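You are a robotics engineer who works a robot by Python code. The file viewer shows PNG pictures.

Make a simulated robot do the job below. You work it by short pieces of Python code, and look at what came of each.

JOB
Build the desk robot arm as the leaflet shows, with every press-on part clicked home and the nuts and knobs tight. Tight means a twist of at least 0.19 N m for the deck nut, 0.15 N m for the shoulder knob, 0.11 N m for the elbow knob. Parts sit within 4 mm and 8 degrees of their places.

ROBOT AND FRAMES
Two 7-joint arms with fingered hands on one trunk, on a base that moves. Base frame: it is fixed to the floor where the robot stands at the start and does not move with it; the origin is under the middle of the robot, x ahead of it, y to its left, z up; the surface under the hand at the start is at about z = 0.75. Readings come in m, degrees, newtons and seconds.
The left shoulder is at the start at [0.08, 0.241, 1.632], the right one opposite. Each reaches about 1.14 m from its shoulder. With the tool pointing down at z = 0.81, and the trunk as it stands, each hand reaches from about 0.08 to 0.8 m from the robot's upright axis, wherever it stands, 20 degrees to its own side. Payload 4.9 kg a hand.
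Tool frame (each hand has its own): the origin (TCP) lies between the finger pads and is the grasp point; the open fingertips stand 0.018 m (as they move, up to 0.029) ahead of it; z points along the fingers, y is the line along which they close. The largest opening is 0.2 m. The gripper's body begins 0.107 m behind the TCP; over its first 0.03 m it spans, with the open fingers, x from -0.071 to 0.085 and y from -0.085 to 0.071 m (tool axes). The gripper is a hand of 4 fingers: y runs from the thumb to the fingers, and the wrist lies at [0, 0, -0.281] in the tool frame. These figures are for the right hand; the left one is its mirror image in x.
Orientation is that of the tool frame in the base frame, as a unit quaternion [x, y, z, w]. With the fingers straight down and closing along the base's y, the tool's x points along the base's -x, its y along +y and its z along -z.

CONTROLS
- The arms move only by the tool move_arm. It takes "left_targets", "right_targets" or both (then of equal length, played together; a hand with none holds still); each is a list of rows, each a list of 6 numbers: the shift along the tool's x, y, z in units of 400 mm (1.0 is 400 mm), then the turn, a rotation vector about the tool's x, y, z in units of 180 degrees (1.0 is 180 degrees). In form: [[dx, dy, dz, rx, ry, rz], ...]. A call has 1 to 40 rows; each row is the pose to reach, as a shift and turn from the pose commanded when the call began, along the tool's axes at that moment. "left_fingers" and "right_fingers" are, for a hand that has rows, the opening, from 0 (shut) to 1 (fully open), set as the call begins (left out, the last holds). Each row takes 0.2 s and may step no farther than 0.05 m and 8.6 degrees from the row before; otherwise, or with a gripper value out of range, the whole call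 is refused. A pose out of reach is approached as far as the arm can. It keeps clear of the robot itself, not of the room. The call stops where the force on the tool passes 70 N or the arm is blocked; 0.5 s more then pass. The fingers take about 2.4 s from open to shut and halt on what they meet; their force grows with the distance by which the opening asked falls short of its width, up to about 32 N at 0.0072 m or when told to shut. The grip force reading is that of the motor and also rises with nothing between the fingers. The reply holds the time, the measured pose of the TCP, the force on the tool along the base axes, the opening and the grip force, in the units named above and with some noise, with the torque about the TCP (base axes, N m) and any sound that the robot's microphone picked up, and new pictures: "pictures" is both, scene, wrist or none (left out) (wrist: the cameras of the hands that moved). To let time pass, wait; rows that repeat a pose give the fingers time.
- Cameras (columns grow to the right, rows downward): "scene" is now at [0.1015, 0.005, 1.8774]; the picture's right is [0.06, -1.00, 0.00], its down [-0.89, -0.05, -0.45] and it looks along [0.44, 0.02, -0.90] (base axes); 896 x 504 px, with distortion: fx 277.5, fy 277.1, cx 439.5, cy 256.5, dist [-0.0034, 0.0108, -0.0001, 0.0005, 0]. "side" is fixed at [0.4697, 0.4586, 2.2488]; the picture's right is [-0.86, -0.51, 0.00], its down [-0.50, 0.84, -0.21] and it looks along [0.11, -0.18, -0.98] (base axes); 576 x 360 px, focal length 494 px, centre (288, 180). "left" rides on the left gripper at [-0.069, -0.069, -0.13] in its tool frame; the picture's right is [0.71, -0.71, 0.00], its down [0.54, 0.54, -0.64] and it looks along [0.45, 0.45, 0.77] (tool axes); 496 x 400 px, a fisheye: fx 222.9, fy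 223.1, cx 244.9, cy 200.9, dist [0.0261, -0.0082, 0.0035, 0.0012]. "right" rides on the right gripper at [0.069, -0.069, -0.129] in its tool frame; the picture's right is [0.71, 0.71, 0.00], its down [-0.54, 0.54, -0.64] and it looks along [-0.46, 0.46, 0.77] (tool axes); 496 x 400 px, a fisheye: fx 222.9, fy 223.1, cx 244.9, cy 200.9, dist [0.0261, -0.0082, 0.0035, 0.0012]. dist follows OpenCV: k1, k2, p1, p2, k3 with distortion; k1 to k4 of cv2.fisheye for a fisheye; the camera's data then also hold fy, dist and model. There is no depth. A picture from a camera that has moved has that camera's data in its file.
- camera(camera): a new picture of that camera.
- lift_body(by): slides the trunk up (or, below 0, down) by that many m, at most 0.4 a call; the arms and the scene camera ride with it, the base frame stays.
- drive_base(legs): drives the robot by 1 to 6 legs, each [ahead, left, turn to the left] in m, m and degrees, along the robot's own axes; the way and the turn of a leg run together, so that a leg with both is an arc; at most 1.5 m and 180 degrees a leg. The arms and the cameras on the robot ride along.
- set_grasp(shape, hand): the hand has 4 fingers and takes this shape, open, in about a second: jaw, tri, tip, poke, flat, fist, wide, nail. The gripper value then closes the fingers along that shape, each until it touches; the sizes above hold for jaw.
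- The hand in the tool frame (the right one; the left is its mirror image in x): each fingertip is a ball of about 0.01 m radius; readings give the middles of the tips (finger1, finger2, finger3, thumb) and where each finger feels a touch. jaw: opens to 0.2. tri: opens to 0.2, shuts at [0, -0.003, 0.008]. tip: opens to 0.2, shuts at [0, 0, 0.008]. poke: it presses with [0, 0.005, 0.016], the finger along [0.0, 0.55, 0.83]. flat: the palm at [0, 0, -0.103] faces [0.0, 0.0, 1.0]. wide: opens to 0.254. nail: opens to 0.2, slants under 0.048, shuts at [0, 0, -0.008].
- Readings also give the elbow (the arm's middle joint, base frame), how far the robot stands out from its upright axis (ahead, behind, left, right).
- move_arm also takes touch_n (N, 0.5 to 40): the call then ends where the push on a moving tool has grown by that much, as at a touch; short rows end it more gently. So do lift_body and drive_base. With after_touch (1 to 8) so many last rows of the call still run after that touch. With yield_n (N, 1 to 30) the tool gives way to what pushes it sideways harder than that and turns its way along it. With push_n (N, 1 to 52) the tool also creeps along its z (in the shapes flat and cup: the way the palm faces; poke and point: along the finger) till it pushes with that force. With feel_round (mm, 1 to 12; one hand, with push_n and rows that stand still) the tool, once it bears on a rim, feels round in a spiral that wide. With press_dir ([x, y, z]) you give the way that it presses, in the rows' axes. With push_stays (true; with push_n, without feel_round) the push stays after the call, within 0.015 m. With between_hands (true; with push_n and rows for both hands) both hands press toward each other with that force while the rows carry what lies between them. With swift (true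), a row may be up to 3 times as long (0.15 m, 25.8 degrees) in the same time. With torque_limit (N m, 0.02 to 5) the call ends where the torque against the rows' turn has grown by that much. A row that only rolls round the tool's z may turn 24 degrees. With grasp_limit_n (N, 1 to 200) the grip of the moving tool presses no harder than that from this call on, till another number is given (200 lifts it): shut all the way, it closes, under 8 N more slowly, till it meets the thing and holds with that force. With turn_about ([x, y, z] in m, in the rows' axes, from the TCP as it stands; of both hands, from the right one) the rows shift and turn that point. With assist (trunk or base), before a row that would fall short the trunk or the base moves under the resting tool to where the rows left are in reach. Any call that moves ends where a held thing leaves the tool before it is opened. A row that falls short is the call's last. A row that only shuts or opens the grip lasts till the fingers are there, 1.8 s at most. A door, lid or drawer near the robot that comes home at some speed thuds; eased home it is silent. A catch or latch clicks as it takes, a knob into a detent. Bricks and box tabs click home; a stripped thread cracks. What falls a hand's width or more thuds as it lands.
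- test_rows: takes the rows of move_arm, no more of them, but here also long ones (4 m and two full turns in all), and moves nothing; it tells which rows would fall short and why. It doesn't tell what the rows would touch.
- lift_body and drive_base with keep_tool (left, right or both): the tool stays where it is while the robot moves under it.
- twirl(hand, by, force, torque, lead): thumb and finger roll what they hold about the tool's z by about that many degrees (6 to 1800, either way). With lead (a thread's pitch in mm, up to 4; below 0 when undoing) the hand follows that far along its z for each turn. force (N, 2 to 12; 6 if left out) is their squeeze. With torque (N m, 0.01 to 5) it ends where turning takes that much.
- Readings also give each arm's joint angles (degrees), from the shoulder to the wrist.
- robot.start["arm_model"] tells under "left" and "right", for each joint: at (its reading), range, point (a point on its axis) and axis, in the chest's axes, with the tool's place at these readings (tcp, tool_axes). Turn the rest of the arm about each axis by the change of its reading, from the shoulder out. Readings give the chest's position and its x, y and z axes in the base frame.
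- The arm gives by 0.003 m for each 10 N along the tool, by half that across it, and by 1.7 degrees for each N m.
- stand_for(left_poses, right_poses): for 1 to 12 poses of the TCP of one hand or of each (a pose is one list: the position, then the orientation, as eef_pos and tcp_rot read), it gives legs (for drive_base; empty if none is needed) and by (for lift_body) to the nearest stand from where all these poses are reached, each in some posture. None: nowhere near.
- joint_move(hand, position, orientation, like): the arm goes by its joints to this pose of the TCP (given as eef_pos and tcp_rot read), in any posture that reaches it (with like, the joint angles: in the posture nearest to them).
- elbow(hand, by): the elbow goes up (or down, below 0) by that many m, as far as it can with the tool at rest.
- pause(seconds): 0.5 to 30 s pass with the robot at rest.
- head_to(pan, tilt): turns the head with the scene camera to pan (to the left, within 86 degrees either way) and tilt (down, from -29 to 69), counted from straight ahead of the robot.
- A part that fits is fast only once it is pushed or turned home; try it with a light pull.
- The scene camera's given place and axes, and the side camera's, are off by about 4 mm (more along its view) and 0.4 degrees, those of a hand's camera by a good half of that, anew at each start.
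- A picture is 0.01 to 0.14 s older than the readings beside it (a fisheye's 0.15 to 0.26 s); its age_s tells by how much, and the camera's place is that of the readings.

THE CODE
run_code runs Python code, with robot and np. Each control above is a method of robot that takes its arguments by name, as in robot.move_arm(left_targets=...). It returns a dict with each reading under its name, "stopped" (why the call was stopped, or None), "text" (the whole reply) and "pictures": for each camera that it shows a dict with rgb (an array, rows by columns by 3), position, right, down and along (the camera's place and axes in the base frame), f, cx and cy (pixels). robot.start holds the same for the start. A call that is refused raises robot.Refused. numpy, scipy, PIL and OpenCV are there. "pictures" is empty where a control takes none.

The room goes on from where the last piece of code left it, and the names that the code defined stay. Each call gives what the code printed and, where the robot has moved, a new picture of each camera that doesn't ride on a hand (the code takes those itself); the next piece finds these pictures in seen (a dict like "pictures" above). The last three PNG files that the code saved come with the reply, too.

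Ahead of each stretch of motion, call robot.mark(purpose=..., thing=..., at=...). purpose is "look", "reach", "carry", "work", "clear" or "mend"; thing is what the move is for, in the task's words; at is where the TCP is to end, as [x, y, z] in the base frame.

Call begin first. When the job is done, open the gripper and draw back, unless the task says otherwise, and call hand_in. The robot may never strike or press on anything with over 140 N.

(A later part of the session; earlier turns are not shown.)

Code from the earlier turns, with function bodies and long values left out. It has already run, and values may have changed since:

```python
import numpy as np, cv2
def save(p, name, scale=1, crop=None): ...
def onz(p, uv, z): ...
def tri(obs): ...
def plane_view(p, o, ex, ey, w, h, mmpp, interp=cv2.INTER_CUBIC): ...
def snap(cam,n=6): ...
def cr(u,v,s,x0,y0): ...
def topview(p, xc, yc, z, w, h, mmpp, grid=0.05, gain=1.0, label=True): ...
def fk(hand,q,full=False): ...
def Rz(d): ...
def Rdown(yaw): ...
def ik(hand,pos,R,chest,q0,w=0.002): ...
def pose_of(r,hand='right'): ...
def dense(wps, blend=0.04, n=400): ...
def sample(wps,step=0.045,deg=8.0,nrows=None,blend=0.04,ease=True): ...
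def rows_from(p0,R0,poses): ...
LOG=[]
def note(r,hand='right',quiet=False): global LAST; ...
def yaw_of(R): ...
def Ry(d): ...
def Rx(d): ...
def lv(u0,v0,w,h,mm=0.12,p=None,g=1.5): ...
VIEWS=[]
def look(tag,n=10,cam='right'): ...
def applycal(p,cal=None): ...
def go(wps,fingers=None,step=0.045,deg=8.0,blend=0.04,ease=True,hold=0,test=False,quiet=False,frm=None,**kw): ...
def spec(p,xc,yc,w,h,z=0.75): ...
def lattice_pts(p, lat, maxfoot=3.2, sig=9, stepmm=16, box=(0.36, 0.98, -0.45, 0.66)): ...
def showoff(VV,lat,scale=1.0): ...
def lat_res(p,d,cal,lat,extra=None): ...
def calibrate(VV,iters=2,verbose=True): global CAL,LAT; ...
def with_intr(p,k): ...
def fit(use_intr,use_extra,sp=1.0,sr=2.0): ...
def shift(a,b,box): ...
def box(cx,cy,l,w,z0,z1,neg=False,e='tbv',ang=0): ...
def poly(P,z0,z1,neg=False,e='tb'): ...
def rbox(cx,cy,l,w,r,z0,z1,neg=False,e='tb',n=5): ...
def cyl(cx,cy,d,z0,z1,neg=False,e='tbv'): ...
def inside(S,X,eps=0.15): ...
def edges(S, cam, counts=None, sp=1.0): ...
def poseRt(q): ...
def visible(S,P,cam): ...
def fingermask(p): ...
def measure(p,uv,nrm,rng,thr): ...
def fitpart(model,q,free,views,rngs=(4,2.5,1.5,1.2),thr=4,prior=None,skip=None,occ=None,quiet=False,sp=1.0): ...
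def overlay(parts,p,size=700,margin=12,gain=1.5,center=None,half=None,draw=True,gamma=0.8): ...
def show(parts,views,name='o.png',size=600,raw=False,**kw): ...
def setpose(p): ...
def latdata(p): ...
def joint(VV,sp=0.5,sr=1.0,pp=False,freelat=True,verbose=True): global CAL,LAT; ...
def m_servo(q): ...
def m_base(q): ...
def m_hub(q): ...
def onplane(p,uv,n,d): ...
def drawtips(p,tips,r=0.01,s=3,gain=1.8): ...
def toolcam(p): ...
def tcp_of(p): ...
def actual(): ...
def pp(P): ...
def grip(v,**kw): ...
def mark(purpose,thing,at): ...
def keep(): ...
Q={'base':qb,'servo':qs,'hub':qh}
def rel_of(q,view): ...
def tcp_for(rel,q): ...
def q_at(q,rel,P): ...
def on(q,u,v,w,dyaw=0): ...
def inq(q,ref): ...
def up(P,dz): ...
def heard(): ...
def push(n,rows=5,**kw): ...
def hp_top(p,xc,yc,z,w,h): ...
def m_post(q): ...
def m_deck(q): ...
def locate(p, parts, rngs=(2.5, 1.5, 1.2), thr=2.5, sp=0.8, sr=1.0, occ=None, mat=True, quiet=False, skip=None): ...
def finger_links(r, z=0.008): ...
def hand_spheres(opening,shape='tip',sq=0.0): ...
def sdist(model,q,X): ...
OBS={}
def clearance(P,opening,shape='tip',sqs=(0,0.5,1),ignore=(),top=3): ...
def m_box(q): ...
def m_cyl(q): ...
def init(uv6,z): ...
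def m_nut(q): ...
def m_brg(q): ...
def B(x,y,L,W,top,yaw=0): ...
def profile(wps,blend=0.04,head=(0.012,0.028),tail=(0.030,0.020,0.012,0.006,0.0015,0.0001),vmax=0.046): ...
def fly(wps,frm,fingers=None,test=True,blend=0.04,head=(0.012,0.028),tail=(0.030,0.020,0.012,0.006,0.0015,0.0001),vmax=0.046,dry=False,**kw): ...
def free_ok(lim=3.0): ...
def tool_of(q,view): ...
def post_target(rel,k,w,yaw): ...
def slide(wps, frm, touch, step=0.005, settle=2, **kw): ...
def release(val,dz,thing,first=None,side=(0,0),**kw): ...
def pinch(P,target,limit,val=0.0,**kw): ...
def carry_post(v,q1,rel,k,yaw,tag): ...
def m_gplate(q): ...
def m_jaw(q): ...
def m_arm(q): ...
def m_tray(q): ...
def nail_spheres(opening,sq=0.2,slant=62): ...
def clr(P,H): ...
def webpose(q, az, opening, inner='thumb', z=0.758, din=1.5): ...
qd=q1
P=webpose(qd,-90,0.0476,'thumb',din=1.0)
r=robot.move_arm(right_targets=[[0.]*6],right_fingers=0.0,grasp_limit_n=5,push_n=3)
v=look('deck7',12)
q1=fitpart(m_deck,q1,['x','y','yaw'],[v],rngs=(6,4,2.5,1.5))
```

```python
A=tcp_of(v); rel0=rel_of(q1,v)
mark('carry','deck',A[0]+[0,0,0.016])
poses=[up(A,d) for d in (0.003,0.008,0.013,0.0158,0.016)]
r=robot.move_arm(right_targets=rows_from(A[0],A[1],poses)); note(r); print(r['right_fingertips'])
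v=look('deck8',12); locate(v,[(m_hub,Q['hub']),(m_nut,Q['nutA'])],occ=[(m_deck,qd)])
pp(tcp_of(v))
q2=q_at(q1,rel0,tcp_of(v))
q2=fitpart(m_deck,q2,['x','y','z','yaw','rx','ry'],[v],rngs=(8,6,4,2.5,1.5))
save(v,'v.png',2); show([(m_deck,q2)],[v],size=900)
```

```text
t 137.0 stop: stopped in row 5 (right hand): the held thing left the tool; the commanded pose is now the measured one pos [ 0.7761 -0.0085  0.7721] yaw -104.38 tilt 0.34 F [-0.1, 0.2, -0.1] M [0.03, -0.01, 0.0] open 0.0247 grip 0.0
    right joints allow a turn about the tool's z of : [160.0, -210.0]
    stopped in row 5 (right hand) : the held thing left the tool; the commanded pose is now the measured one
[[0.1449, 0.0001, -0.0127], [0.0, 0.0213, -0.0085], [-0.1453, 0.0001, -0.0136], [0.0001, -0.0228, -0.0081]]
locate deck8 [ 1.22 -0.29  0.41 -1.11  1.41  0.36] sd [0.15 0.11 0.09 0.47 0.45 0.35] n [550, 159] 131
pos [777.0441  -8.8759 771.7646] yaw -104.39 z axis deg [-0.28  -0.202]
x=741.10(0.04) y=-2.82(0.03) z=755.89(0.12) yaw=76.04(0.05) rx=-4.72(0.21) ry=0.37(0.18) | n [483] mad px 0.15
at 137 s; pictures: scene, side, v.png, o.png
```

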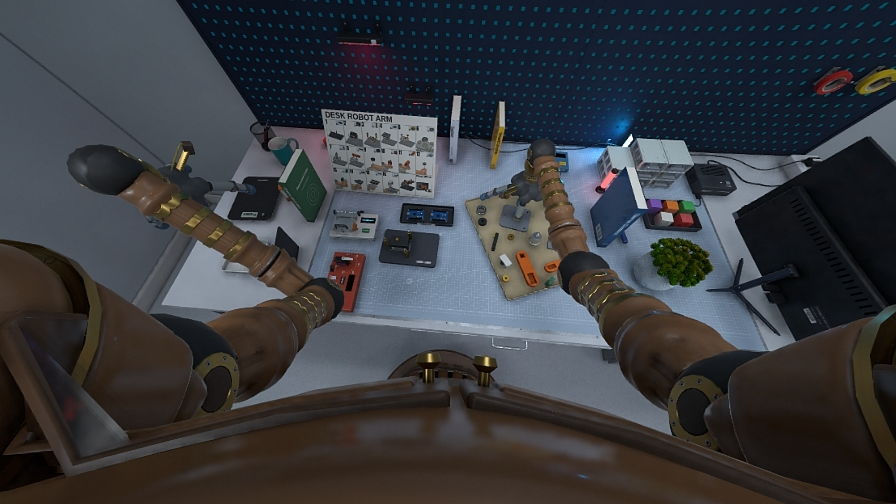

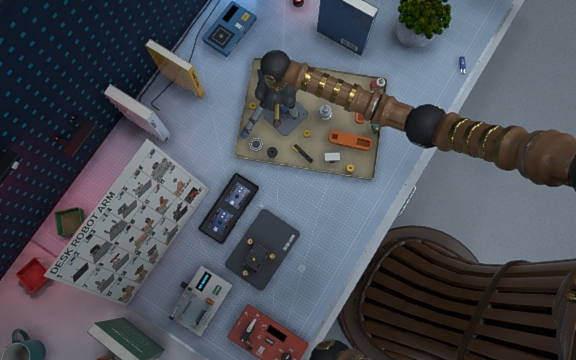

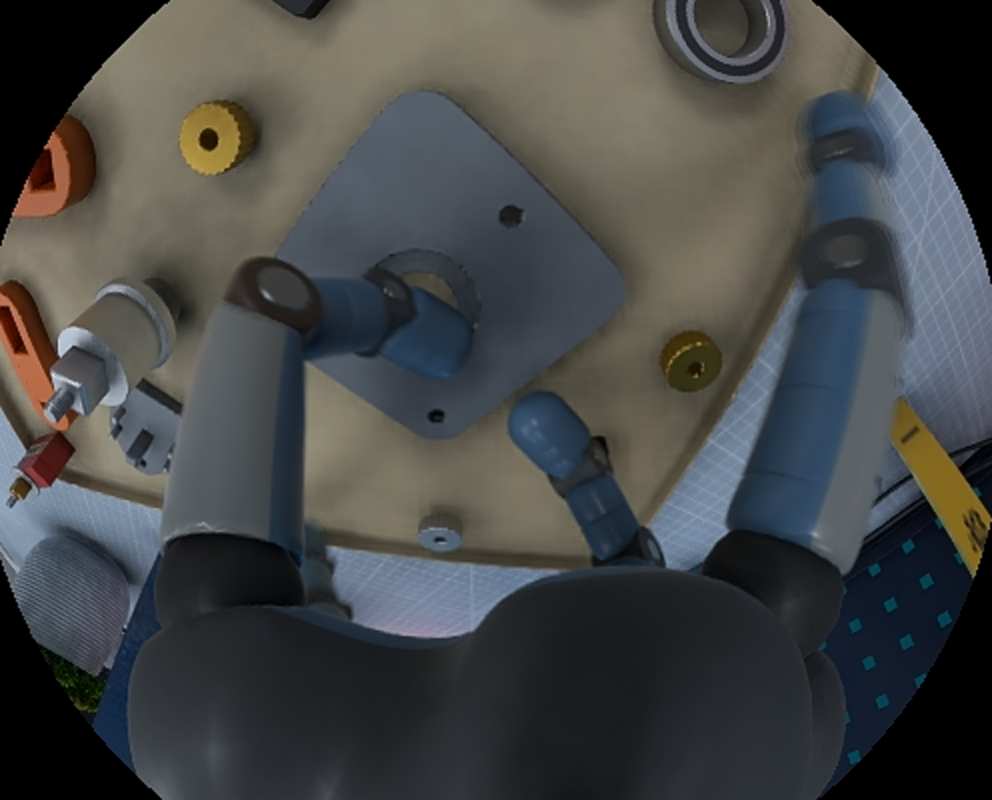

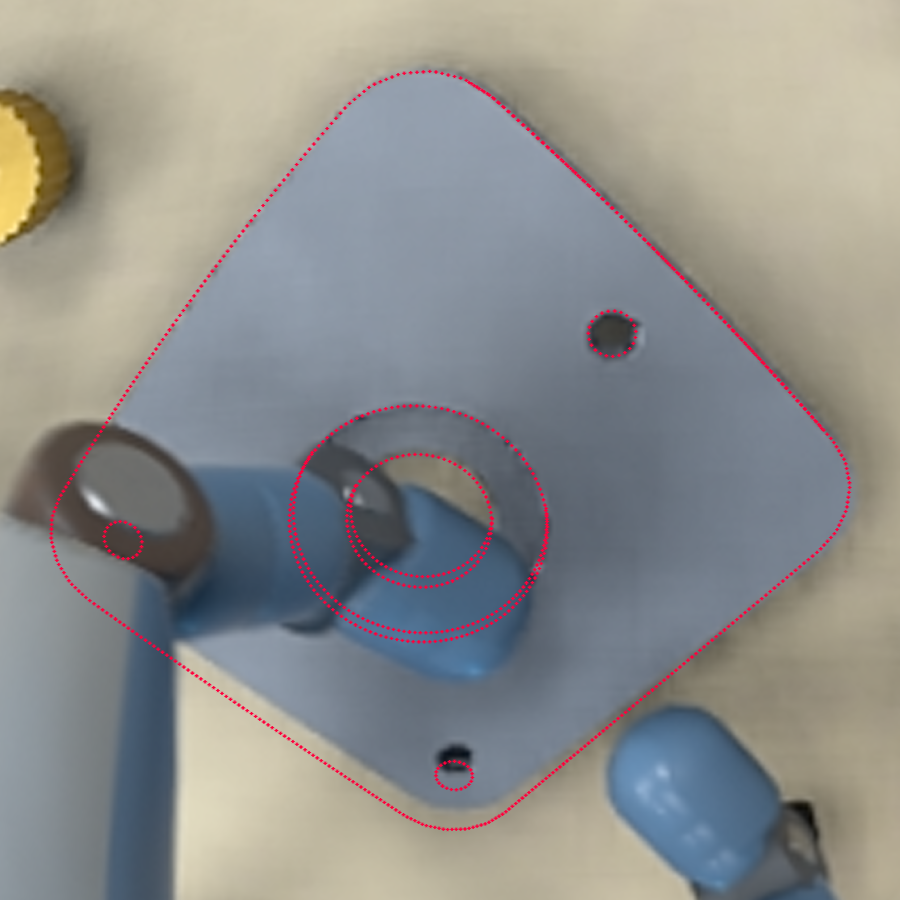

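```python
v=look('deck9',12); locate(v,[(m_hub,Q['hub']),(m_nut,Q['nutA'])],occ=[(m_deck,qd)])
pp(tcp_of(v))
q1=fitpart(m_deck,dict(qd,x=742,y=-2),['x','y','yaw'],[v],rngs=(8,6,4,2.5,1.5))
save(v,'v.png',2); show([(m_deck,q1)],[v],size=900)
for L in LOG:
    if L['t']>92:
        print(L['t'],L['right_shape'],'z',L['right_eef_pos'][2],'F',L['right_force'],'op',L['right_opening'],'g',L['right_grip_force'],(L['stopped'] or '')[24:70])
        if L.get('right_touch'): 
            print('     tips',(np.array(L['right_fingertips'])*1e3).round(1).tolist()); print('     d',[None if t is None else ((np.array(t)-np.array(f))*1e3).round(1).tolist() for t,f in zip(L['right_touch'],L['right_fingertips'])])
```

```text
locate deck9 [ 1.16 -0.14  0.44 -0.93  1.52  0.15] sd [0.15 0.11 0.1  0.49 0.44 0.38] n [548, 160] 115
pos [777.0887  -8.7703 771.7936] yaw -104.38 z axis deg [-0.2831 -0.1986]
x=741.21(0.03) y=-2.17(0.02) yaw=76.17(0.04) | n [632] mad px 0.17
94.9 tip z 0.8073 F [-0.4, 2.2, 0.9] op 0.0115 g 6.9  hand): the force on the tool changed by as mu
     tips [[116.3, 0.6, 6.4], [-1.1, 14.3, 7.9], [-117.6, -0.2, 6.3], [-0.3, -14.2, 6.3]]
     d [None, [-0.2, -7.4, -0.5], None, [-0.6, 7.8, 0.4]]
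97.9 tip z 0.8877 F [1.0, -0.1, -0.9] op 0.0504 g 0.1 
98.8 jaw z 0.8877 F [1.1, 0.3, 0.4] op 0.1914 g 0.0 
102.3 jaw z 0.7968 F [-0.8, 0.5, -0.5] op 0.1262 g 0.0 
104.8 jaw z 0.7724 F [-0.1, -0.6, 0.0] op 0.1265 g 0.1 hand): the force on the tool changed by as muc
106.2 jaw z 0.7758 F [-1.3, -1.4, 11.9] op 0.0996 g 7.1 
     tips [[58.2, 0.9, 7.6], [-0.1, 59.8, 6.9], [-54.6, 0.5, 6.8], [0.1, -58.7, 8.3]]
     d [[-4.5, -1.4, 6.8], [0.2, -2.8, 6.8], [3.2, -0.5, 8.0], [-0.2, 4.7, 5.7]]
107.9 jaw z 0.7767 F [0.0, 0.7, -0.4] op 0.1206 g 0.1 
108.9 jaw z 0.7719 F [-0.8, -0.1, 5.5] op 0.1203 g 0.1 
     tips [[70.2, 0.1, 7.7], [0.4, 70.0, 7.2], [-70.2, 0.9, 8.6], [0.2, -70.0, 7.5]]
     d [[0.7, -2.1, 11.4], None, [-1.3, -3.5, 10.4], None]
110.2 jaw z 0.7719 F [0.1, 0.2, 5.2] op 0.1062 g 3.7 
     tips [[63.1, -0.2, 7.9], [-0.8, 64.0, 8.6], [-59.4, 0.2, 7.7], [0.6, -64.1, 8.2]]
     d [[-1.2, -1.5, 10.2], [1.1, -3.0, 7.9], [3.3, -2.2, 9.0], None]
111.0 jaw z 0.7718 F [-0.3, 0.8, 6.0] op 0.1042 g 5.3 
     tips [[62.1, 0.1, 8.2], [0.4, 63.1, 7.2], [-57.1, 0.4, 8.1], [0.9, -61.6, 8.4]]
     d [[-5.5, -1.0, 4.2], [0.1, -7.5, 3.9], [6.5, -1.6, 4.0], [-1.5, 6.5, 2.9]]
112.3 jaw z 0.7828 F [-0.5, 0.6, 0.8] op 0.0804 g 6.1 hand): the held thing left the tool; the comma
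113.3 jaw z 0.7828 F [-0.1, -0.4, 0.6] op 0.1214 g 0.0 
114.1 jaw z 0.7736 F [0.1, 1.0, 0.1] op 0.122 g 0.1 
115.2 jaw z 0.7731 F [-2.3, 0.2, 9.4] op 0.122 g 0.1 
     tips [[70.6, -0.2, 7.2], [0.3, 71.7, 7.4], [-70.1, -0.2, 7.3], [0.2, -71.0, 8.6]]
     d [[1.2, -2.9, 10.9], None, [-1.4, -2.5, 11.4], None]
116.9 jaw z 0.7729 F [-0.4, 0.5, 9.2] op 0.1067 g 0.2 
     tips [[63.1, 0.9, 8.1], [-0.6, 65.1, 8.2], [-60.0, -0.1, 7.5], [0.6, -64.2, 7.7]]
     d [[-1.4, -3.2, 10.2], [1.0, -8.3, 2.8], [1.8, -1.1, 10.3], [3.0, 0.8, 8.2]]
118.9 jaw z 0.7729 F [-0.8, -1.0, 15.8] op 0.1037 g 4.5 
     tips [[61.9, -0.4, 8.2], [-0.5, 62.1, 8.0], [-58.4, 0.1, 7.8], [-0.2, -61.3, 8.1]]
     d [[-5.0, -1.0, 5.7], [0.3, -5.7, 3.0], [6.1, -1.3, 4.7], [0.3, 7.5, 2.7]]
120.5 jaw z 0.7729 F [-0.4, 0.3, 15.0] op 0.1037 g 4.9 
     tips [[61.9, -0.4, 8.2], [-0.5, 62.1, 8.0], [-58.4, 0.1, 7.8], [-0.2, -61.3, 8.1]]
     d [[-5.4, -1.1, 6.4], [0.8, -5.6, 2.8], [4.7, -0.7, 4.9], [-0.2, 7.8, 2.7]]
122.8 jaw z 0.7768 F [-0.5, 0.2, 5.4] op 0.0993 g 5.3 
     tips [[58.1, -0.5, 6.6], [0.8, 59.5, 7.7], [-54.7, -0.1, 7.0], [0.0, -59.4, 8.2]]
     d [[-4.2, 0.5, 8.9], [-0.8, -3.3, 7.6], [1.8, -0.1, 8.1], [-0.1, 4.7, 7.3]]
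124.5 jaw z 0.7797 F [0.3, -0.2, 1.3] op 0.0945 g 0.1 hand): the held thing left the tool; the comma
     tips [[56.5, 1.3, 8.1], [-0.5, 56.9, 8.6], [-57.4, -1.1, 8.4], [-0.2, -57.0, 8.3]]
     d [None, [0.4, -3.2, 10.1], None, [0.7, 0.3, 9.6]]
126.6 jaw z 0.8643 F [0.5, 0.3, 0.6] op 0.1203 g 0.0 
127.5 nail z 0.8646 F [-0.2, 0.7, -0.2] op 0.1946 g 0.0 
131.4 nail z 0.7828 F [0.8, 0.2, -0.5] op 0.0479 g 0.1 
134.0 nail z 0.7564 F [0.1, 0.2, 0.4] op 0.0479 g 0.1 hand): the force on the tool changed by as muc
135.3 nail z 0.7561 F [-0.3, 0.1, 3.3] op 0.0352 g 4.9 
     tips [[137.4, -0.3, -6.4], [-0.4, 25.5, -8.4], [-136.0, 0.5, -5.9], [0.0, -29.2, -8.1]]
     d [[1.2, 0.2, 8.6], [0.2, -5.7, 2.4], [-0.4, -1.1, 8.9], [-0.5, 8.0, 8.8]]
137.0 nail z 0.7721 F [-0.1, 0.2, -0.1] op 0.0247 g 0.0 hand): the held thing left the tool; the comma
at 138 s; pictures: v.png, o.png
```

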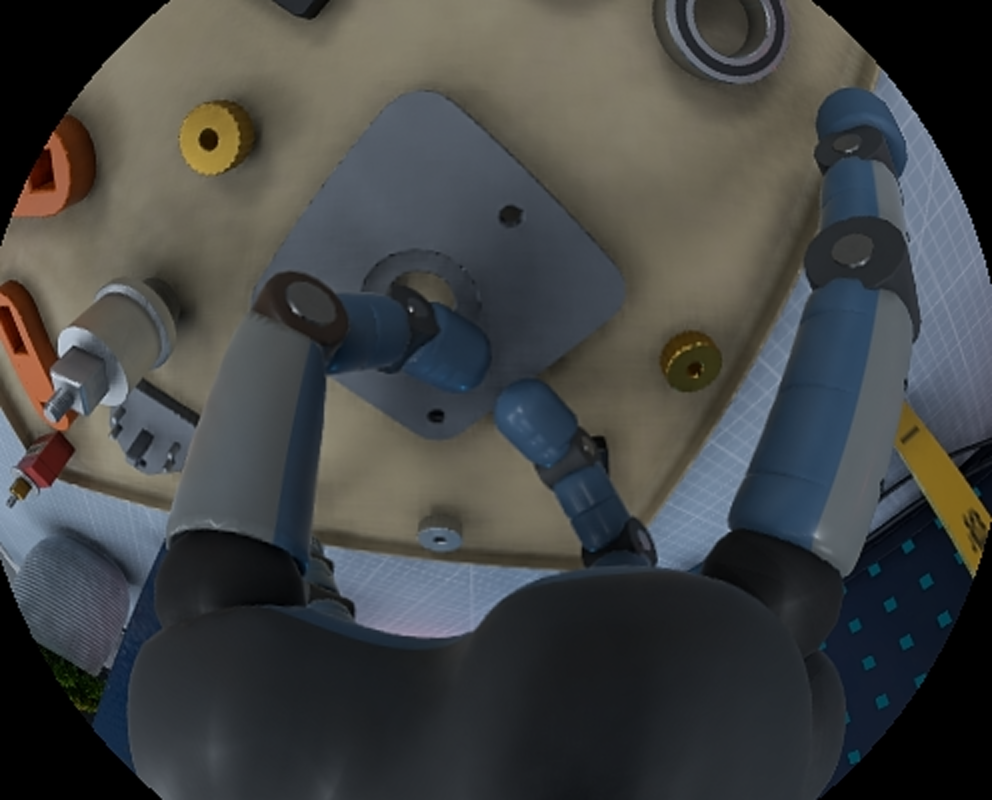

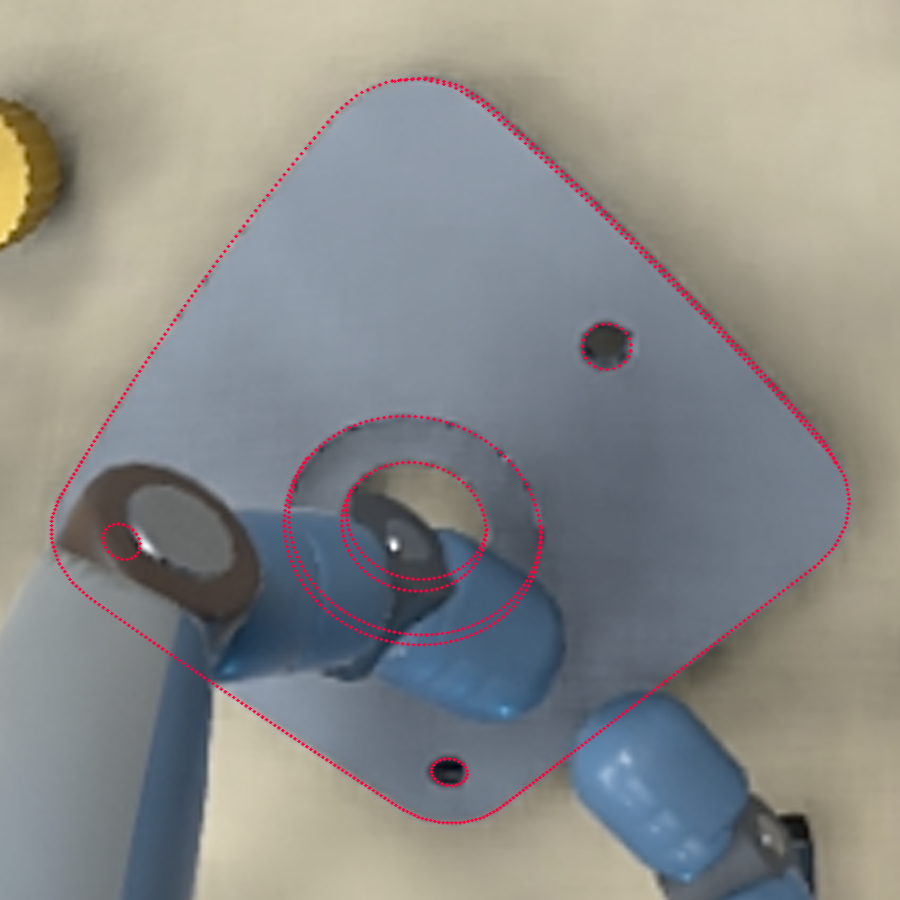

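```python
qd=q1; Q['deck']=qd; OBS['deck']=(m_deck,qd)
for L in LOG:
    if L['right_shape'] in('tip','nail') :
        T=np.array(L['right_fingertips'])*1e3
        print(L['t'],L['right_shape'],'z',L['right_eef_pos'][2],'F',L['right_force'],'op',L['right_opening'],'g',L['right_grip_force'],'spare',T[0,[0,2]].round(0),T[2,[0,2]].round(0),'pinch',T[1,1:].round(1),T[3,1:].round(1), [t is not None for t in L.get('right_touch') or []])
vv=[x for x in VIEWS if x['tag'] in('deck5','deck6','deck9','deck4')]
save(topview(VIEWS[[x['tag'] for x in VIEWS].index('deck4')],0.76,0.0,0.76,0.42,0.34,0.4,gain=1.4),'t.png')
```

```text
12.3 tip z 0.873 F [-0.8, -0.3, 0.4] op 0.2001 g 0.1 spare [145. -13.] [-145.  -13.] pinch [108.4   8.1] [-109.8    8.5] []
16.5 tip z 0.8841 F [0.3, 0.5, 0.0] op 0.0845 g 0.0 spare [146. -13.] [-146.  -13.] pinch [51.6  7.6] [-52.3   8.5] []
17.0 tip z 0.8841 F [-1.0, -0.3, -0.2] op 0.0845 g 0.0 spare [146. -13.] [-146.  -13.] pinch [51.6  7.6] [-52.3   8.5] []
18.5 tip z 0.808 F [0.9, 6.5, 34.7] op 0.0681 g 0.1 spare [146. -13.] [-146.  -13.] pinch [33.3  2. ] [-42.1   8. ] [False, True, False, False]
21.6 tip z 0.8051 F [0.0, 1.0, 22.6] op 0.0281 g 0.1 spare [144. -12.] [-145.  -12.] pinch [19.8 -4.6] [-6.5  6.6] [False, True, False, False]
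24.0 tip z 0.8167 F [0.1, 1.4, 4.3] op 0.013 g 0.0 spare [144. -13.] [-147.  -14.] pinch [23.2  7.5] [-7.9  8. ] [False, True, False, False]
26.3 tip z 0.8523 F [0.0, 0.5, -1.3] op 0.0788 g 0.1 spare [146. -13.] [-146.  -13.] pinch [49.4  7.7] [-49.7   7.5] []
29.1 tip z 0.7935 F [0.2, -0.4, 0.7] op 0.0788 g 0.1 spare [146. -13.] [-146.  -13.] pinch [49.4  7.7] [-49.7   7.5] []
32.1 tip z 0.7932 F [-0.2, 0.1, -0.1] op 0.0353 g 31.7 spare [116.   6.] [-119.    5.] pinch [27.   7.7] [-25.9   6.7] [False, True, False, True]
37.4 tip z 0.8185 F [-0.4, 0.1, -2.5] op 0.0353 g 31.9 spare [116.   6.] [-115.    6.] pinch [27.   7.7] [-25.9   6.7] [False, True, False, True]
39.2 tip z 0.8106 F [-0.7, 0.3, -2.5] op 0.0353 g 33.0 spare [116.   6.] [-115.    6.] pinch [27.   7.7] [-25.9   6.7] [False, True, False, True]
41.2 tip z 0.8001 F [0.1, 2.2, -0.5] op 0.0359 g 32.0 spare [116.   6.] [-115.    6.] pinch [27.   7.7] [-25.9   6.7] [False, True, False, True]
42.3 tip z 0.7987 F [-1.9, 1.4, 21.2] op 0.0362 g 32.0 spare [116.   6.] [-115.    6.] pinch [27.1  7.1] [-24.6   6.8] [False, True, False, True]
43.8 tip z 0.7981 F [-3.5, -1.1, 33.4] op 0.0384 g 32.0 spare [116.   6.] [-115.    6.] pinch [27.1  7.1] [-24.4   6.4] [False, True, False, True]
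44.9 tip z 0.7992 F [0.2, 2.1, 2.9] op 0.0376 g 31.9 spare [116.   6.] [-115.    6.] pinch [27.1  7.1] [-25.4   7. ] [False, True, False, True]
45.8 tip z 0.8017 F [0.7, 2.4, -1.5] op 0.0372 g 32.3 spare [116.   6.] [-115.    6.] pinch [27.1  7.1] [-25.4   7. ] [False, True, False, True]
46.9 tip z 0.7985 F [0.5, 0.9, -0.4] op 0.0576 g 0.2 spare [130.  -1.] [-130.   -0.] pinch [38.7  7.5] [-37.7   7.4] []
48.1 tip z 0.881 F [-0.5, 0.2, -0.6] op 0.0598 g 0.2 spare [146. -14.] [-147.  -13.] pinch [40.3  7.7] [-40.1   8. ] []
51.4 tip z 0.7999 F [-0.7, 0.8, -0.1] op 0.0598 g 0.1 spare [146. -14.] [-147.  -13.] pinch [40.3  7.7] [-40.1   8. ] []
52.1 tip z 0.7999 F [0.4, -0.4, -0.1] op 0.0455 g 0.0 spare [146. -14.] [-147.  -13.] pinch [33.   8.5] [-31.3   8.1] []
53.8 tip z 0.7997 F [0.5, -0.5, -0.4] op 0.0091 g 12.1 spare [136.  -7.] [-136.   -6.] pinch [14.   7.5] [-14.5   7. ] [False, True, False, True]
57.2 tip z 0.8722 F [-0.3, 0.3, -0.7] op 0.0091 g 12.1 spare [116.   7.] [-116.    6.] pinch [14.   7.6] [-14.5   7. ] [False, True, False, True]
61.3 tip z 0.8068 F [-0.2, -0.7, 3.3] op 0.0091 g 12.2 spare [116.   7.] [-116.    6.] pinch [14.2  7.6] [-12.5   8.6] [False, True, False, True]
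64.0 tip z 0.8883 F [0.3, -0.4, 0.4] op 0.0432 g 0.1 spare [146. -13.] [-144.  -11.] pinch [32.   8.1] [-30.7   7.9] []
68.4 tip z 0.7993 F [-0.2, 0.2, -0.2] op 0.0432 g 0.1 spare [146. -13.] [-144.  -11.] pinch [32.   8.1] [-30.7   7.9] []
69.3 tip z 0.8005 F [0.6, 1.0, 0.7] op 0.0201 g 0.1 spare [146. -13.] [-147.  -14.] pinch [20.   8.2] [-20.3   7.3] []
70.0 tip z 0.8006 F [0.2, 0.1, -0.1] op 0.0104 g 12.0 spare [142. -10.] [-142.  -10.] pinch [13.9  8.7] [-13.9   8.1] [False, True, False, True]
73.7 tip z 0.872 F [-0.5, 1.1, -0.7] op 0.0106 g 11.5 spare [116.   7.] [-116.    6.] pinch [14.7  7. ] [-13.9   8.1] [False, True, False, True]
78.0 tip z 0.8068 F [-0.6, 0.3, 1.5] op 0.0107 g 11.9 spare [116.   7.] [-116.    6.] pinch [14.4  7.4] [-13.8   7.1] [False, True, False, True]
80.7 tip z 0.8861 F [-0.4, 0.1, 0.5] op 0.0445 g 0.2 spare [146. -13.] [-144.  -12.] pinch [31.7  8.4] [-30.8   7.9] []
85.0 tip z 0.8033 F [-0.4, 0.5, -0.5] op 0.0445 g 0.1 spare [146. -13.] [-147.  -13.] pinch [31.7  8.4] [-30.8   7.9] []
85.9 tip z 0.7997 F [-0.6, -0.2, -0.5] op 0.027 g 0.0 spare [146. -13.] [-147.  -13.] pinch [23.2  8.8] [-23.    8.1] []
86.6 tip z 0.8002 F [0.1, -0.2, 1.0] op 0.0068 g 7.4 spare [146. -13.] [-147.  -13.] pinch [15.2  9.4] [-14.6   9. ] [False, True, False, True]
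90.9 tip z 0.8737 F [-0.2, 0.8, 0.0] op 0.0105 g 6.0 spare [120.   3.] [-119.    6.] pinch [14.3  7.9] [-14.8   7.3] [False, True, False, True]
94.9 tip z 0.8073 F [-0.4, 2.2, 0.9] op 0.0115 g 6.9 spare [116.   6.] [-118.    6.] pinch [14.3  7.9] [-14.2   6.3] [False, True, False, True]
97.9 tip z 0.8877 F [1.0, -0.1, -0.9] op 0.0504 g 0.1 spare [145. -14.] [-146.  -14.] pinch [33.1  7.8] [-35.5   7.9] []
127.5 nail z 0.8646 F [-0.2, 0.7, -0.2] op 0.1946 g 0.0 spare [141. -10.] [-139.   -7.] pinch [108.5   7.7] [-110.     7.1] []
131.4 nail z 0.7828 F [0.8, 0.2, -0.5] op 0.0479 g 0.1 spare [147. -13.] [-146.  -13.] pinch [33.2 -8.1] [-33.8  -7.9] []
134.0 nail z 0.7564 F [0.1, 0.2, 0.4] op 0.0479 g 0.1 spare [147. -13.] [-146.  -13.] pinch [33.2 -8.1] [-32.6  -7.8] []
135.3 nail z 0.7561 F [-0.3, 0.1, 3.3] op 0.0352 g 4.9 spare [137.  -6.] [-136.   -6.] pinch [25.5 -8.4] [-29.2  -8.1] [True, True, True, True]
137.0 nail z 0.7721 F [-0.1, 0.2, -0.1] op 0.0247 g 0.0 spare [145. -13.] [-145.  -14.] pinch [21.3 -8.5] [-22.8  -8.1] []
at 138 s; pictures: t.png
```

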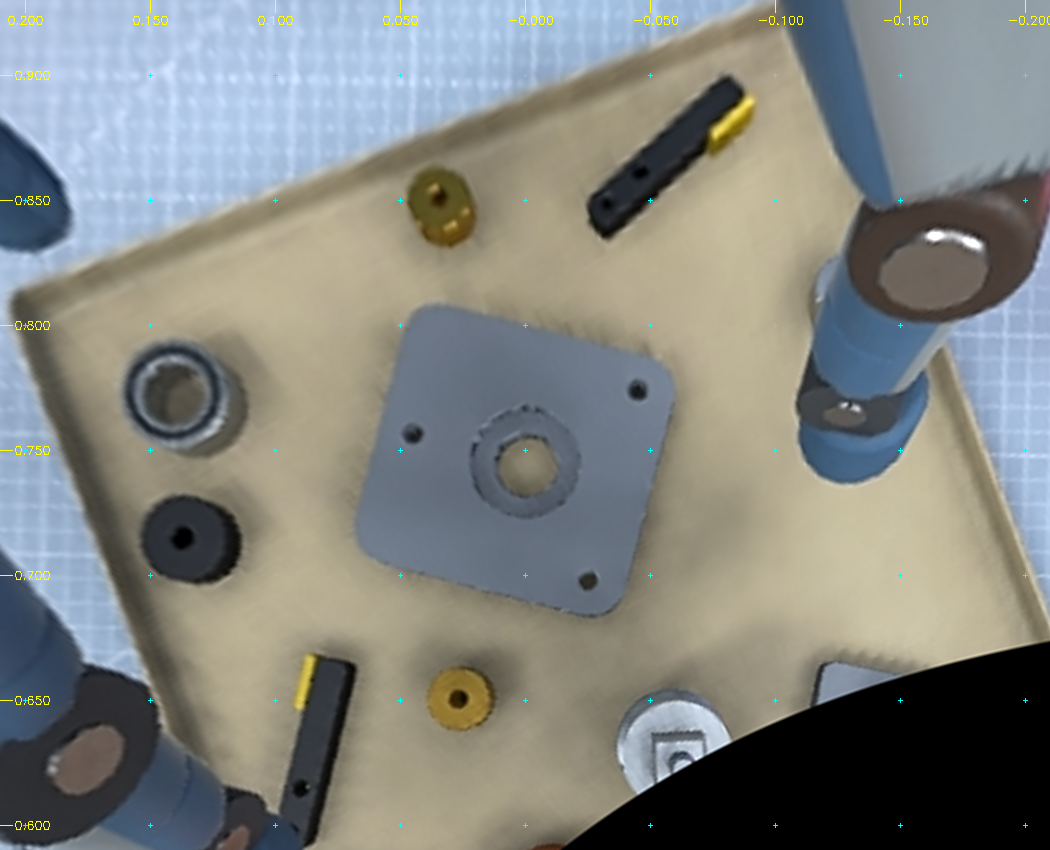

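```python
FL=753.8
def sph_clear(X,r,ignore=()):
    res=[]
    for n,(m,q) in OBS.items():
        if n in ignore or np.hypot(q['x']-X[:,0].mean(),q['y']-X[:,1].mean())>q.get('reach',380): continue
        d=sdist(m,q,X)-r; res.append((round(float(d.min()),1),n,int(d.argmin())))
    return sorted(res)[:3]
def tilted(cx,cy,yaw,th):
    # flat pose (cx,cy,yaw), then tilted by th about its +v bottom edge; returns R,t (mm)
    Rf=Rz(yaw); pv=np.array([0,53.,0]); Rt=Rx(-th)
    return Rf@Rt, np.array([cx,cy,FL])+Rf@(pv-Rt@pv)
nb=np.array([Q['nutB']['x'],Q['nutB']['y']])
out=[]
for yaw in range(40,112,4):
  for un in (-24,22,26,30,36,42):
    for sn in (92,98):
        Rf=Rz(yaw)[:2,:2]; c=nb-Rf@np.array([un,53-sn])
        R,t=tilted(*c,yaw,10.5)
        sp=np.array([[s*r_,-33,2.3-z_] for s in(1,-1) for r_,z_ in((116,6.4),(130,0),(146,-13))])@R.T+t
        a=sph_clear(sp,10.5,('deck',))[0]
        oc=c+Rf@[4.35,0]; fj=np.array([np.r_[oc+Rf@(np.array(d)*r_),FL+z_] for d,z_ in(((1,0),14),((-1,0),14),((0,1),11.2),((0,-1),16.5)) for r_ in(62,72)])
        b=sph_clear(fj,10.0,('deck',))[0]
        R,t=tilted(*c,yaw,8.5); E=m_deck(qd)[0]['P']; E=np.vstack([E,(E+np.roll(E,1,0))/2]); E=np.c_[E,np.full(len(E),1.0)]@R.T+t
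        d=sph_clear(E,0,('deck','nutB'))[0]
        out.append((min(a[0],b[0],d[0]),yaw,un,sn,c.round(0).tolist(),a[:2],b[:2],d[:2]))
for o in sorted(out,reverse=True)[:14]: print(o)
```

```text
(10.1, 64, 36, 98, [789.0, 20.0], (11.4, 'tray'), (10.4, 'jaw2'), (10.1, 'tray'))
(8.8, 60, 36, 98, [789.0, 24.0], (15.7, 'tray'), (8.8, 'jaw2'), (9.2, 'tray'))
(7.7, 56, 36, 98, [788.0, 28.0], (19.8, 'tray'), (7.7, 'jaw2'), (8.5, 'tray'))
(7.4, 68, 30, 98, [793.0, 22.0], (10.9, 'tray'), (9.1, 'nutB'), (7.4, 'tray'))
(7.2, 68, 36, 92, [796.0, 14.0], (11.2, 'tray'), (12.0, 'jaw2'), (7.2, 'tray'))
(6.8, 68, 36, 98, [790.0, 17.0], (6.8, 'tray'), (12.4, 'jaw2'), (11.0, 'tray'))
(6.6, 64, 36, 92, [795.0, 18.0], (15.5, 'tray'), (10.6, 'jaw2'), (6.6, 'tray'))
(6.5, 68, 42, 92, [794.0, 9.0], (7.1, 'tray'), (6.5, 'jaw2'), (10.7, 'tray'))
(6.4, 64, 30, 98, [792.0, 26.0], (15.8, 'tray'), (9.1, 'nutB'), (6.4, 'tray'))
(6.2, 60, 36, 92, [794.0, 21.0], (19.5, 'tray'), (8.3, 'tray'), (6.2, 'tray'))
(5.9, 72, 26, 98, [795.0, 22.0], (8.3, 'tray'), (5.9, 'nutB'), (6.5, 'tray'))
(5.8, 72, 30, 98, [793.0, 18.0], (5.8, 'tray'), (9.1, 'nutB'), (8.5, 'tray'))
(5.6, 60, 30, 98, [792.0, 30.0], (20.4, 'tray'), (7.5, 'tray'), (5.6, 'tray'))
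(5.5, 68, 26, 98, [794.0, 26.0], (13.6, 'tray'), (5.9, 'nutB'), (5.5, 'tray'))
at 138 s; pictures: none, as the robot has not moved
```

```python
P=webpose(qd,-90,0.0476,'thumb',din=1.0); pp(P)
mark('mend','deck',P[0])
A=tcp_of(v); H=up(P,0.012)
r=robot.move_arm(right_targets=rows_from(A[0],A[1],[H]*4),right_fingers=0.047/0.2); note(r); print(r['right_fingertips']); free_ok()
v=look('deck10',12); locate(v,[(m_hub,Q['hub']),(m_nut,Q['nutA'])],occ=[(m_deck,qd)])
qd=fitpart(m_deck,qd,['x','y','yaw'],[v]); pp(tcp_of(v))
assert 0.045<r['right_opening']<0.0495
P=webpose(qd,-90,r['right_opening'],'thumb',din=1.0)
r=slide([up(P,0.009),up(P,-0.003)],tcp_of(v),2.5)
print(r['right_fingertips'], r.get('right_touch'))
v=look('deck11',12); locate(v,[(m_hub,Q['hub']),(m_nut,Q['nutA'])],occ=[(m_deck,qd)])
q1=fitpart(m_deck,qd,['x','y','yaw'],[v]); pp(tcp_of(v)); print(inq(dict(zip('xyz',tcp_of(v)[0]*1e3),yaw=0),q1))
```

```text
pos [775.0007 -10.4871 758.    ] yaw -103.83 z axis deg [0. 0.]
t 138.6 stop: None pos [ 0.774  -0.0103  0.7709] yaw -103.81 tilt 0.34 F [-0.2, -0.4, -0.5] M [0.01, 0.02, 0.01] open 0.0474 grip 0.1
    left_mean force : [-0.08, -0.2, -0.32]
    right_mean force : [-0.1, -0.16, 0.24]
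    right joints allow a turn about the tool's z of : [160.0, -210.0]
[[0.1449, 0.0001, -0.0127], [0.0001, 0.0329, -0.0083], [-0.1465, -0.0002, -0.0124], [0.0, -0.0328, -0.0078]]
locate deck10 [-0.34 -0.16 -0.39 -0.7   0.28  0.34] sd [0.14 0.1  0.1  0.47 0.41 0.36] n [552, 154] 114
x=741.14(0.03) y=-2.33(0.02) yaw=76.22(0.05) | n [647] mad px 0.17
pos [774.9659 -10.7546 770.2428] yaw -103.83 z axis deg [ 0.2345 -0.2196]
t 140.7 stop: stopped in row 6 (right hand): the force on the tool changed by as much as was asked; the commanded pose now lies on the row's line, as far along as the tool got pos [ 0.7744 -0.0097  0.7571] yaw -103.90 tilt 0.34 F [1.3, -0.9, 1.7] M [0.03, 0.08, 0.04] open 0.0473 grip 0.1
    right_touch : [None, None, None, [0.0001, -0.0558, -0.005]]
    right joints allow a turn about the tool's z of : [160.0, -210.0]
    stopped in row 6 (right hand) : the force on the tool changed by as much as was asked; the commanded pose now lies on the row's line, as far along as the tool got
[[0.1449, 0.0001, -0.0127], [0.0001, 0.0329, -0.0083], [-0.1465, -0.0002, -0.0124], [0.0, -0.0328, -0.0078]] [None, None, None, [0.0001, -0.0558, -0.005]]
locate deck11 [ 1.19 -0.58  0.5  -1.55  0.4  -0.84] sd [0.14 0.12 0.1  0.58 0.42 0.42] n [552, 157] 74
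x=741.24(0.03) y=-2.04(0.02) yaw=76.11(0.04) | n [632] mad px 0.19
pos [774.7789  -9.7794 756.1172] yaw -103.84 z axis deg [-0.0329  0.3113]
[  0.5406 -34.4115   1.7029 -76.1069]
at 141 s; pictures: scene, side
```

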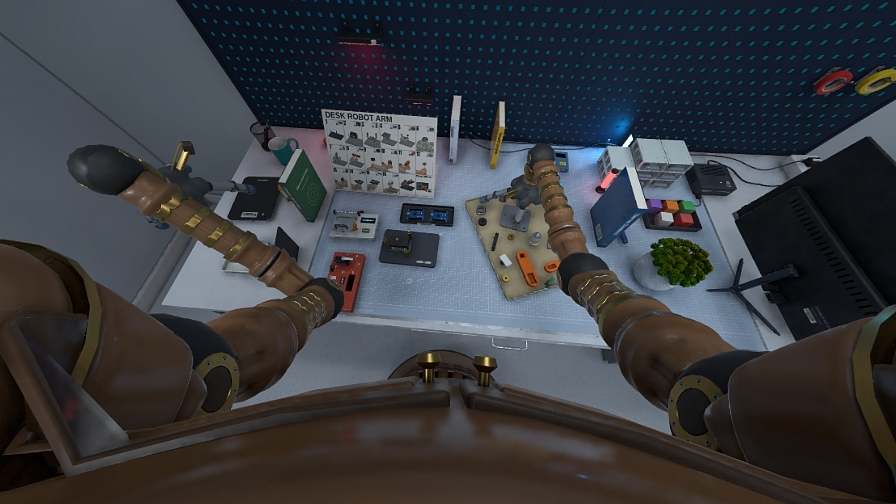

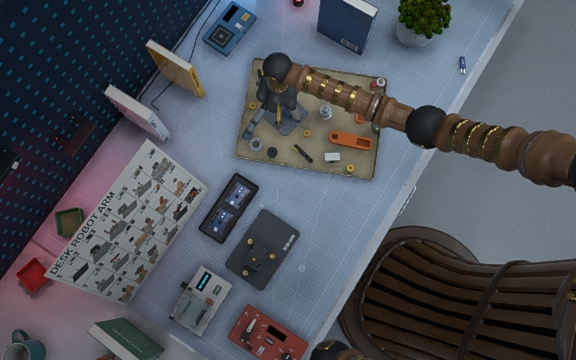

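```python
mark('reach','deck',P[0])
r=robot.move_arm(right_targets=[[0.]*6]*4,right_fingers=0.0415/0.2,push_n=3); note(r); print(r['right_fingertips'])
v=look('deck12',12); locate(v,[(m_hub,Q['hub']),(m_nut,Q['nutA'])],occ=[(m_deck,qd)])
q1=fitpart(m_deck,q1,['x','y','yaw'],[v]); pp(tcp_of(v)); print(inq(dict(zip('xyz',tcp_of(v)[0]*1e3),yaw=0),q1))
```

```text
t 142.4 stop: None pos [ 0.7745 -0.0099  0.757 ] yaw -103.81 tilt 0.51 F [1.0, 0.3, 4.1] M [0.07, 0.19, 0.03] open 0.0406 grip 0.0
    left_mean force : [-0.02, 0.15, -0.06]
    right_mean force : [-0.39, 0.16, 3.71]
    right_touch : [None, None, None, [0.0003, -0.0554, -0.0045]]
    right joints allow a turn about the tool's z of : [160.0, -210.0]
[[0.1457, 0.0001, -0.0141], [0.0, 0.0305, -0.0086], [-0.1457, 0.0003, -0.0136], [-0.0006, -0.03, -0.0082]]
locate deck12 [ 1.02  0.   -0.24  0.12  1.91 -0.05] sd [0.15 0.11 0.1  0.57 0.43 0.41] n [561, 155] 73
x=740.98(0.03) y=-2.03(0.02) yaw=76.18(0.04) | n [602] mad px 0.19
pos [774.8386  -9.8653 756.126 ] yaw -103.83 z axis deg [-0.3744  0.2782]
[  0.481  -34.7513   1.7117 -76.1841]
at 142 s; pictures: scene, side
```

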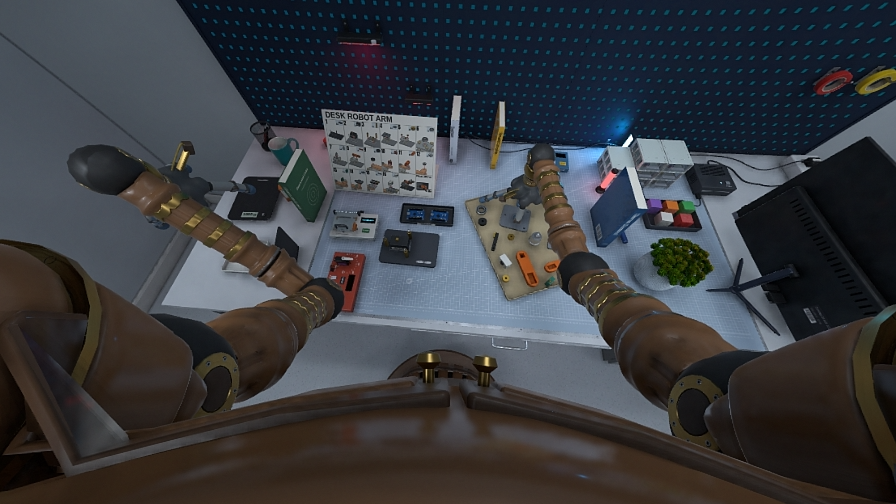

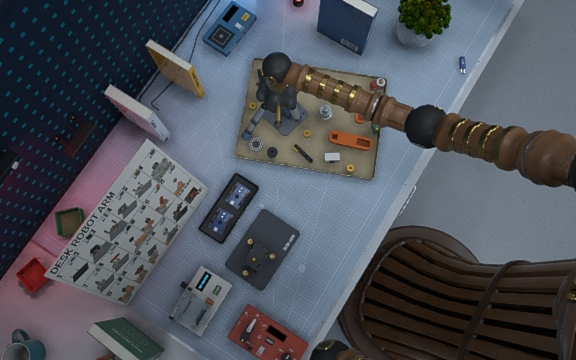

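```python
r=robot.move_arm(right_targets=[[0.]*6],right_fingers=0.0,grasp_limit_n=8,push_n=3); note(r); print(r['right_fingertips'])
v=look('deck13',12); locate(v,[(m_hub,Q['hub']),(m_nut,Q['nutA'])],occ=[(m_deck,qd)])
q1=fitpart(m_deck,q1,['x','y','yaw'],[v]); q2=fitpart(m_deck,q1,['x','y','z','yaw','rx','ry'],[v],rngs=(2.5,1.5)); pp(tcp_of(v)); print(inq(dict(zip('xyz',tcp_of(v)[0]*1e3),yaw=0),q1))
```

```text
t 143.6 stop: None pos [ 0.774  -0.011   0.7575] yaw -103.81 tilt 0.51 F [-0.6, -1.1, 2.9] M [-0.05, 0.09, -0.01] open 0.0354 grip 8.1
    right_touch : [[0.1362, -0.0007, 0.0035], [0.0003, 0.0198, -0.0056], [-0.1357, -0.0001, 0.0031], [0.0008, -0.0218, 0.0016]]
    right joints allow a turn about the tool's z of : [160.0, -210.0]
[[0.1358, -0.0001, -0.0053], [-0.0001, 0.0274, -0.009], [-0.1354, 0.0002, -0.0059], [0.0002, -0.0277, -0.0081]]
locate deck13 [ 1.13 -0.19 -0.51  0.04  0.63  0.78] sd [0.16 0.11 0.08 0.54 0.57 0.35] n [557, 159] 76
x=741.35(0.03) y=-2.58(0.02) yaw=76.04(0.04) | n [572] mad px 0.18
x=741.31(0.03) y=-2.73(0.03) z=753.90(0.08) yaw=76.13(0.05) rx=-0.36(0.08) ry=-0.58(0.11) | n [576] mad px 0.21
pos [774.2745 -10.4566 756.1722] yaw -103.95 z axis deg [-0.3744  0.1959]
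[  0.3    -33.8525   1.7579 -76.0437]
at 144 s; pictures: scene, side
```

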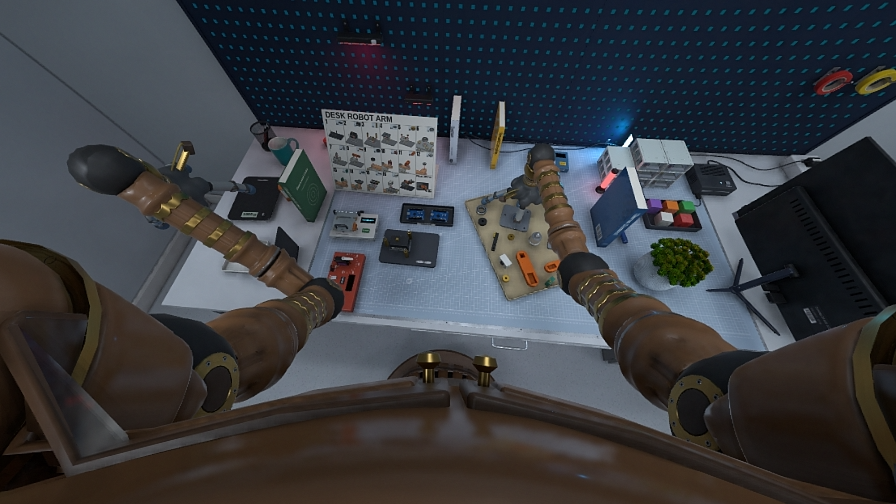

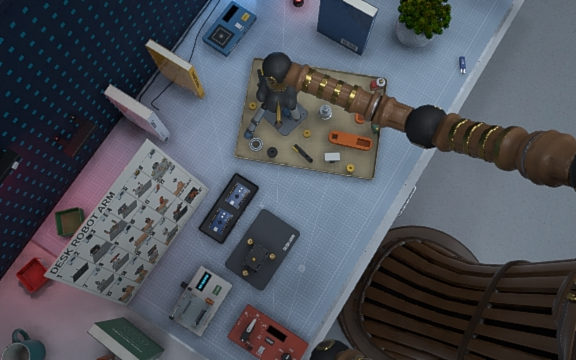

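```python
A0=tcp_of(v); q0=dict(q1,z=FL+0.2,rx=0,ry=0); rel0=rel_of(q0,v)
def hand_for(cx,cy,yaw,th,rel=None):
    rel=rel or rel0
    R,t=tilted(cx,cy,yaw,th); t=t+[0,0,0.2]; Rh=R@rel[1].T; return t/1e3-Rh@rel[0],Rh
pp(hand_for(q0['x'],q0['y'],q0['yaw'],0)); 
ths=[1.5,4.5,8.5,12.5,16,18.5,19.7,20,20]
poses=[up(hand_for(q0['x'],q0['y'],q0['yaw'],th),0.001) for th in ths]; pp(poses[-1])
mark('carry','deck',poses[-1][0])
rows=rows_from(A0[0],A0[1],poses); print(robot.test_rows(right_targets=rows)['text'])
r=robot.move_arm(right_targets=rows); note(r); print(r['right_fingertips'])
v=look('deck14',12); locate(v,[(m_hub,Q['hub']),(m_nut,Q['nutA'])],occ=[(m_deck,qd)])
pp(tcp_of(v))
q2=q_at(q0,rel0,tcp_of(v)); print({k:round(q2[k],2) for k in('x','y','z','yaw','rx','ry')})
q2=fitpart(m_deck,q2,['x','y','z','yaw','rx','ry'],[v],rngs=(4,2.5,1.5))
rel1=tool_of(q2,v); print(rel0[0]*1e3, np.degrees(rel0[1][:2,2]))
save(v,'v.png',2); show([(m_deck,q2)],[v],size=900)
```

```text
pos [774.2745 -10.4566 756.1722] yaw -103.95 z axis deg [-0.3744  0.1959]
pos [768.4702  -9.0141 786.7465] yaw -103.93 z axis deg [18.6669 -4.5362]
every row is in reach
right fingertips at the last pose, as now bent (base frame): [[0.799, 0.124, 0.792], [0.79, -0.014, 0.804], [0.733, -0.14, 0.792], [0.74, -0.001, 0.785]]
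t 145.8 stop: None pos [ 0.7672 -0.0089  0.7886] yaw -103.68 tilt 19.42 F [0.1, 0.4, -1.1] M [0.0, -0.03, -0.05] open 0.0347 grip 8.4
    right_touch : [None, [0.0001, 0.0194, -0.0043], None, [-0.0001, -0.0204, 0.002]]
    right joints allow a turn about the tool's z of : [160.0, -270.0]
[[0.1175, 0.0, 0.0059], [0.0, 0.0268, -0.0078], [-0.1161, 0.0003, 0.0054], [0.0, -0.0278, -0.0063]]
locate deck14 [ 0.78 -0.29 -1.29 -1.6   1.08  1.41] sd [0.11 0.11 0.09 0.54 0.43 0.3 ] n [559, 158] 135
pos [768.2733  -8.7485 786.8798] yaw -103.74 z axis deg [18.7346 -4.4148]
{'x': np.float64(738.04), 'y': np.float64(-1.64), 'z': np.float64(773.24), 'yaw': np.float64(77.08), 'rx': np.float64(-4.89), 'ry': np.float64(-19.46)}
x=738.49(0.04) y=-1.84(0.03) z=772.68(0.06) yaw=76.81(0.05) rx=-6.08(0.07) ry=-19.24(0.11) | n [580] mad px 0.23
in hand mm [ -0.3823 -33.5657   3.1048] axis [ 1.5937 -0.4689] yaw rel -179.45
[ -0.3014 -33.8361   2.4143] [ 0.0998 -0.4106]
at 146 s; pictures: scene, side, v.png, o.png
```

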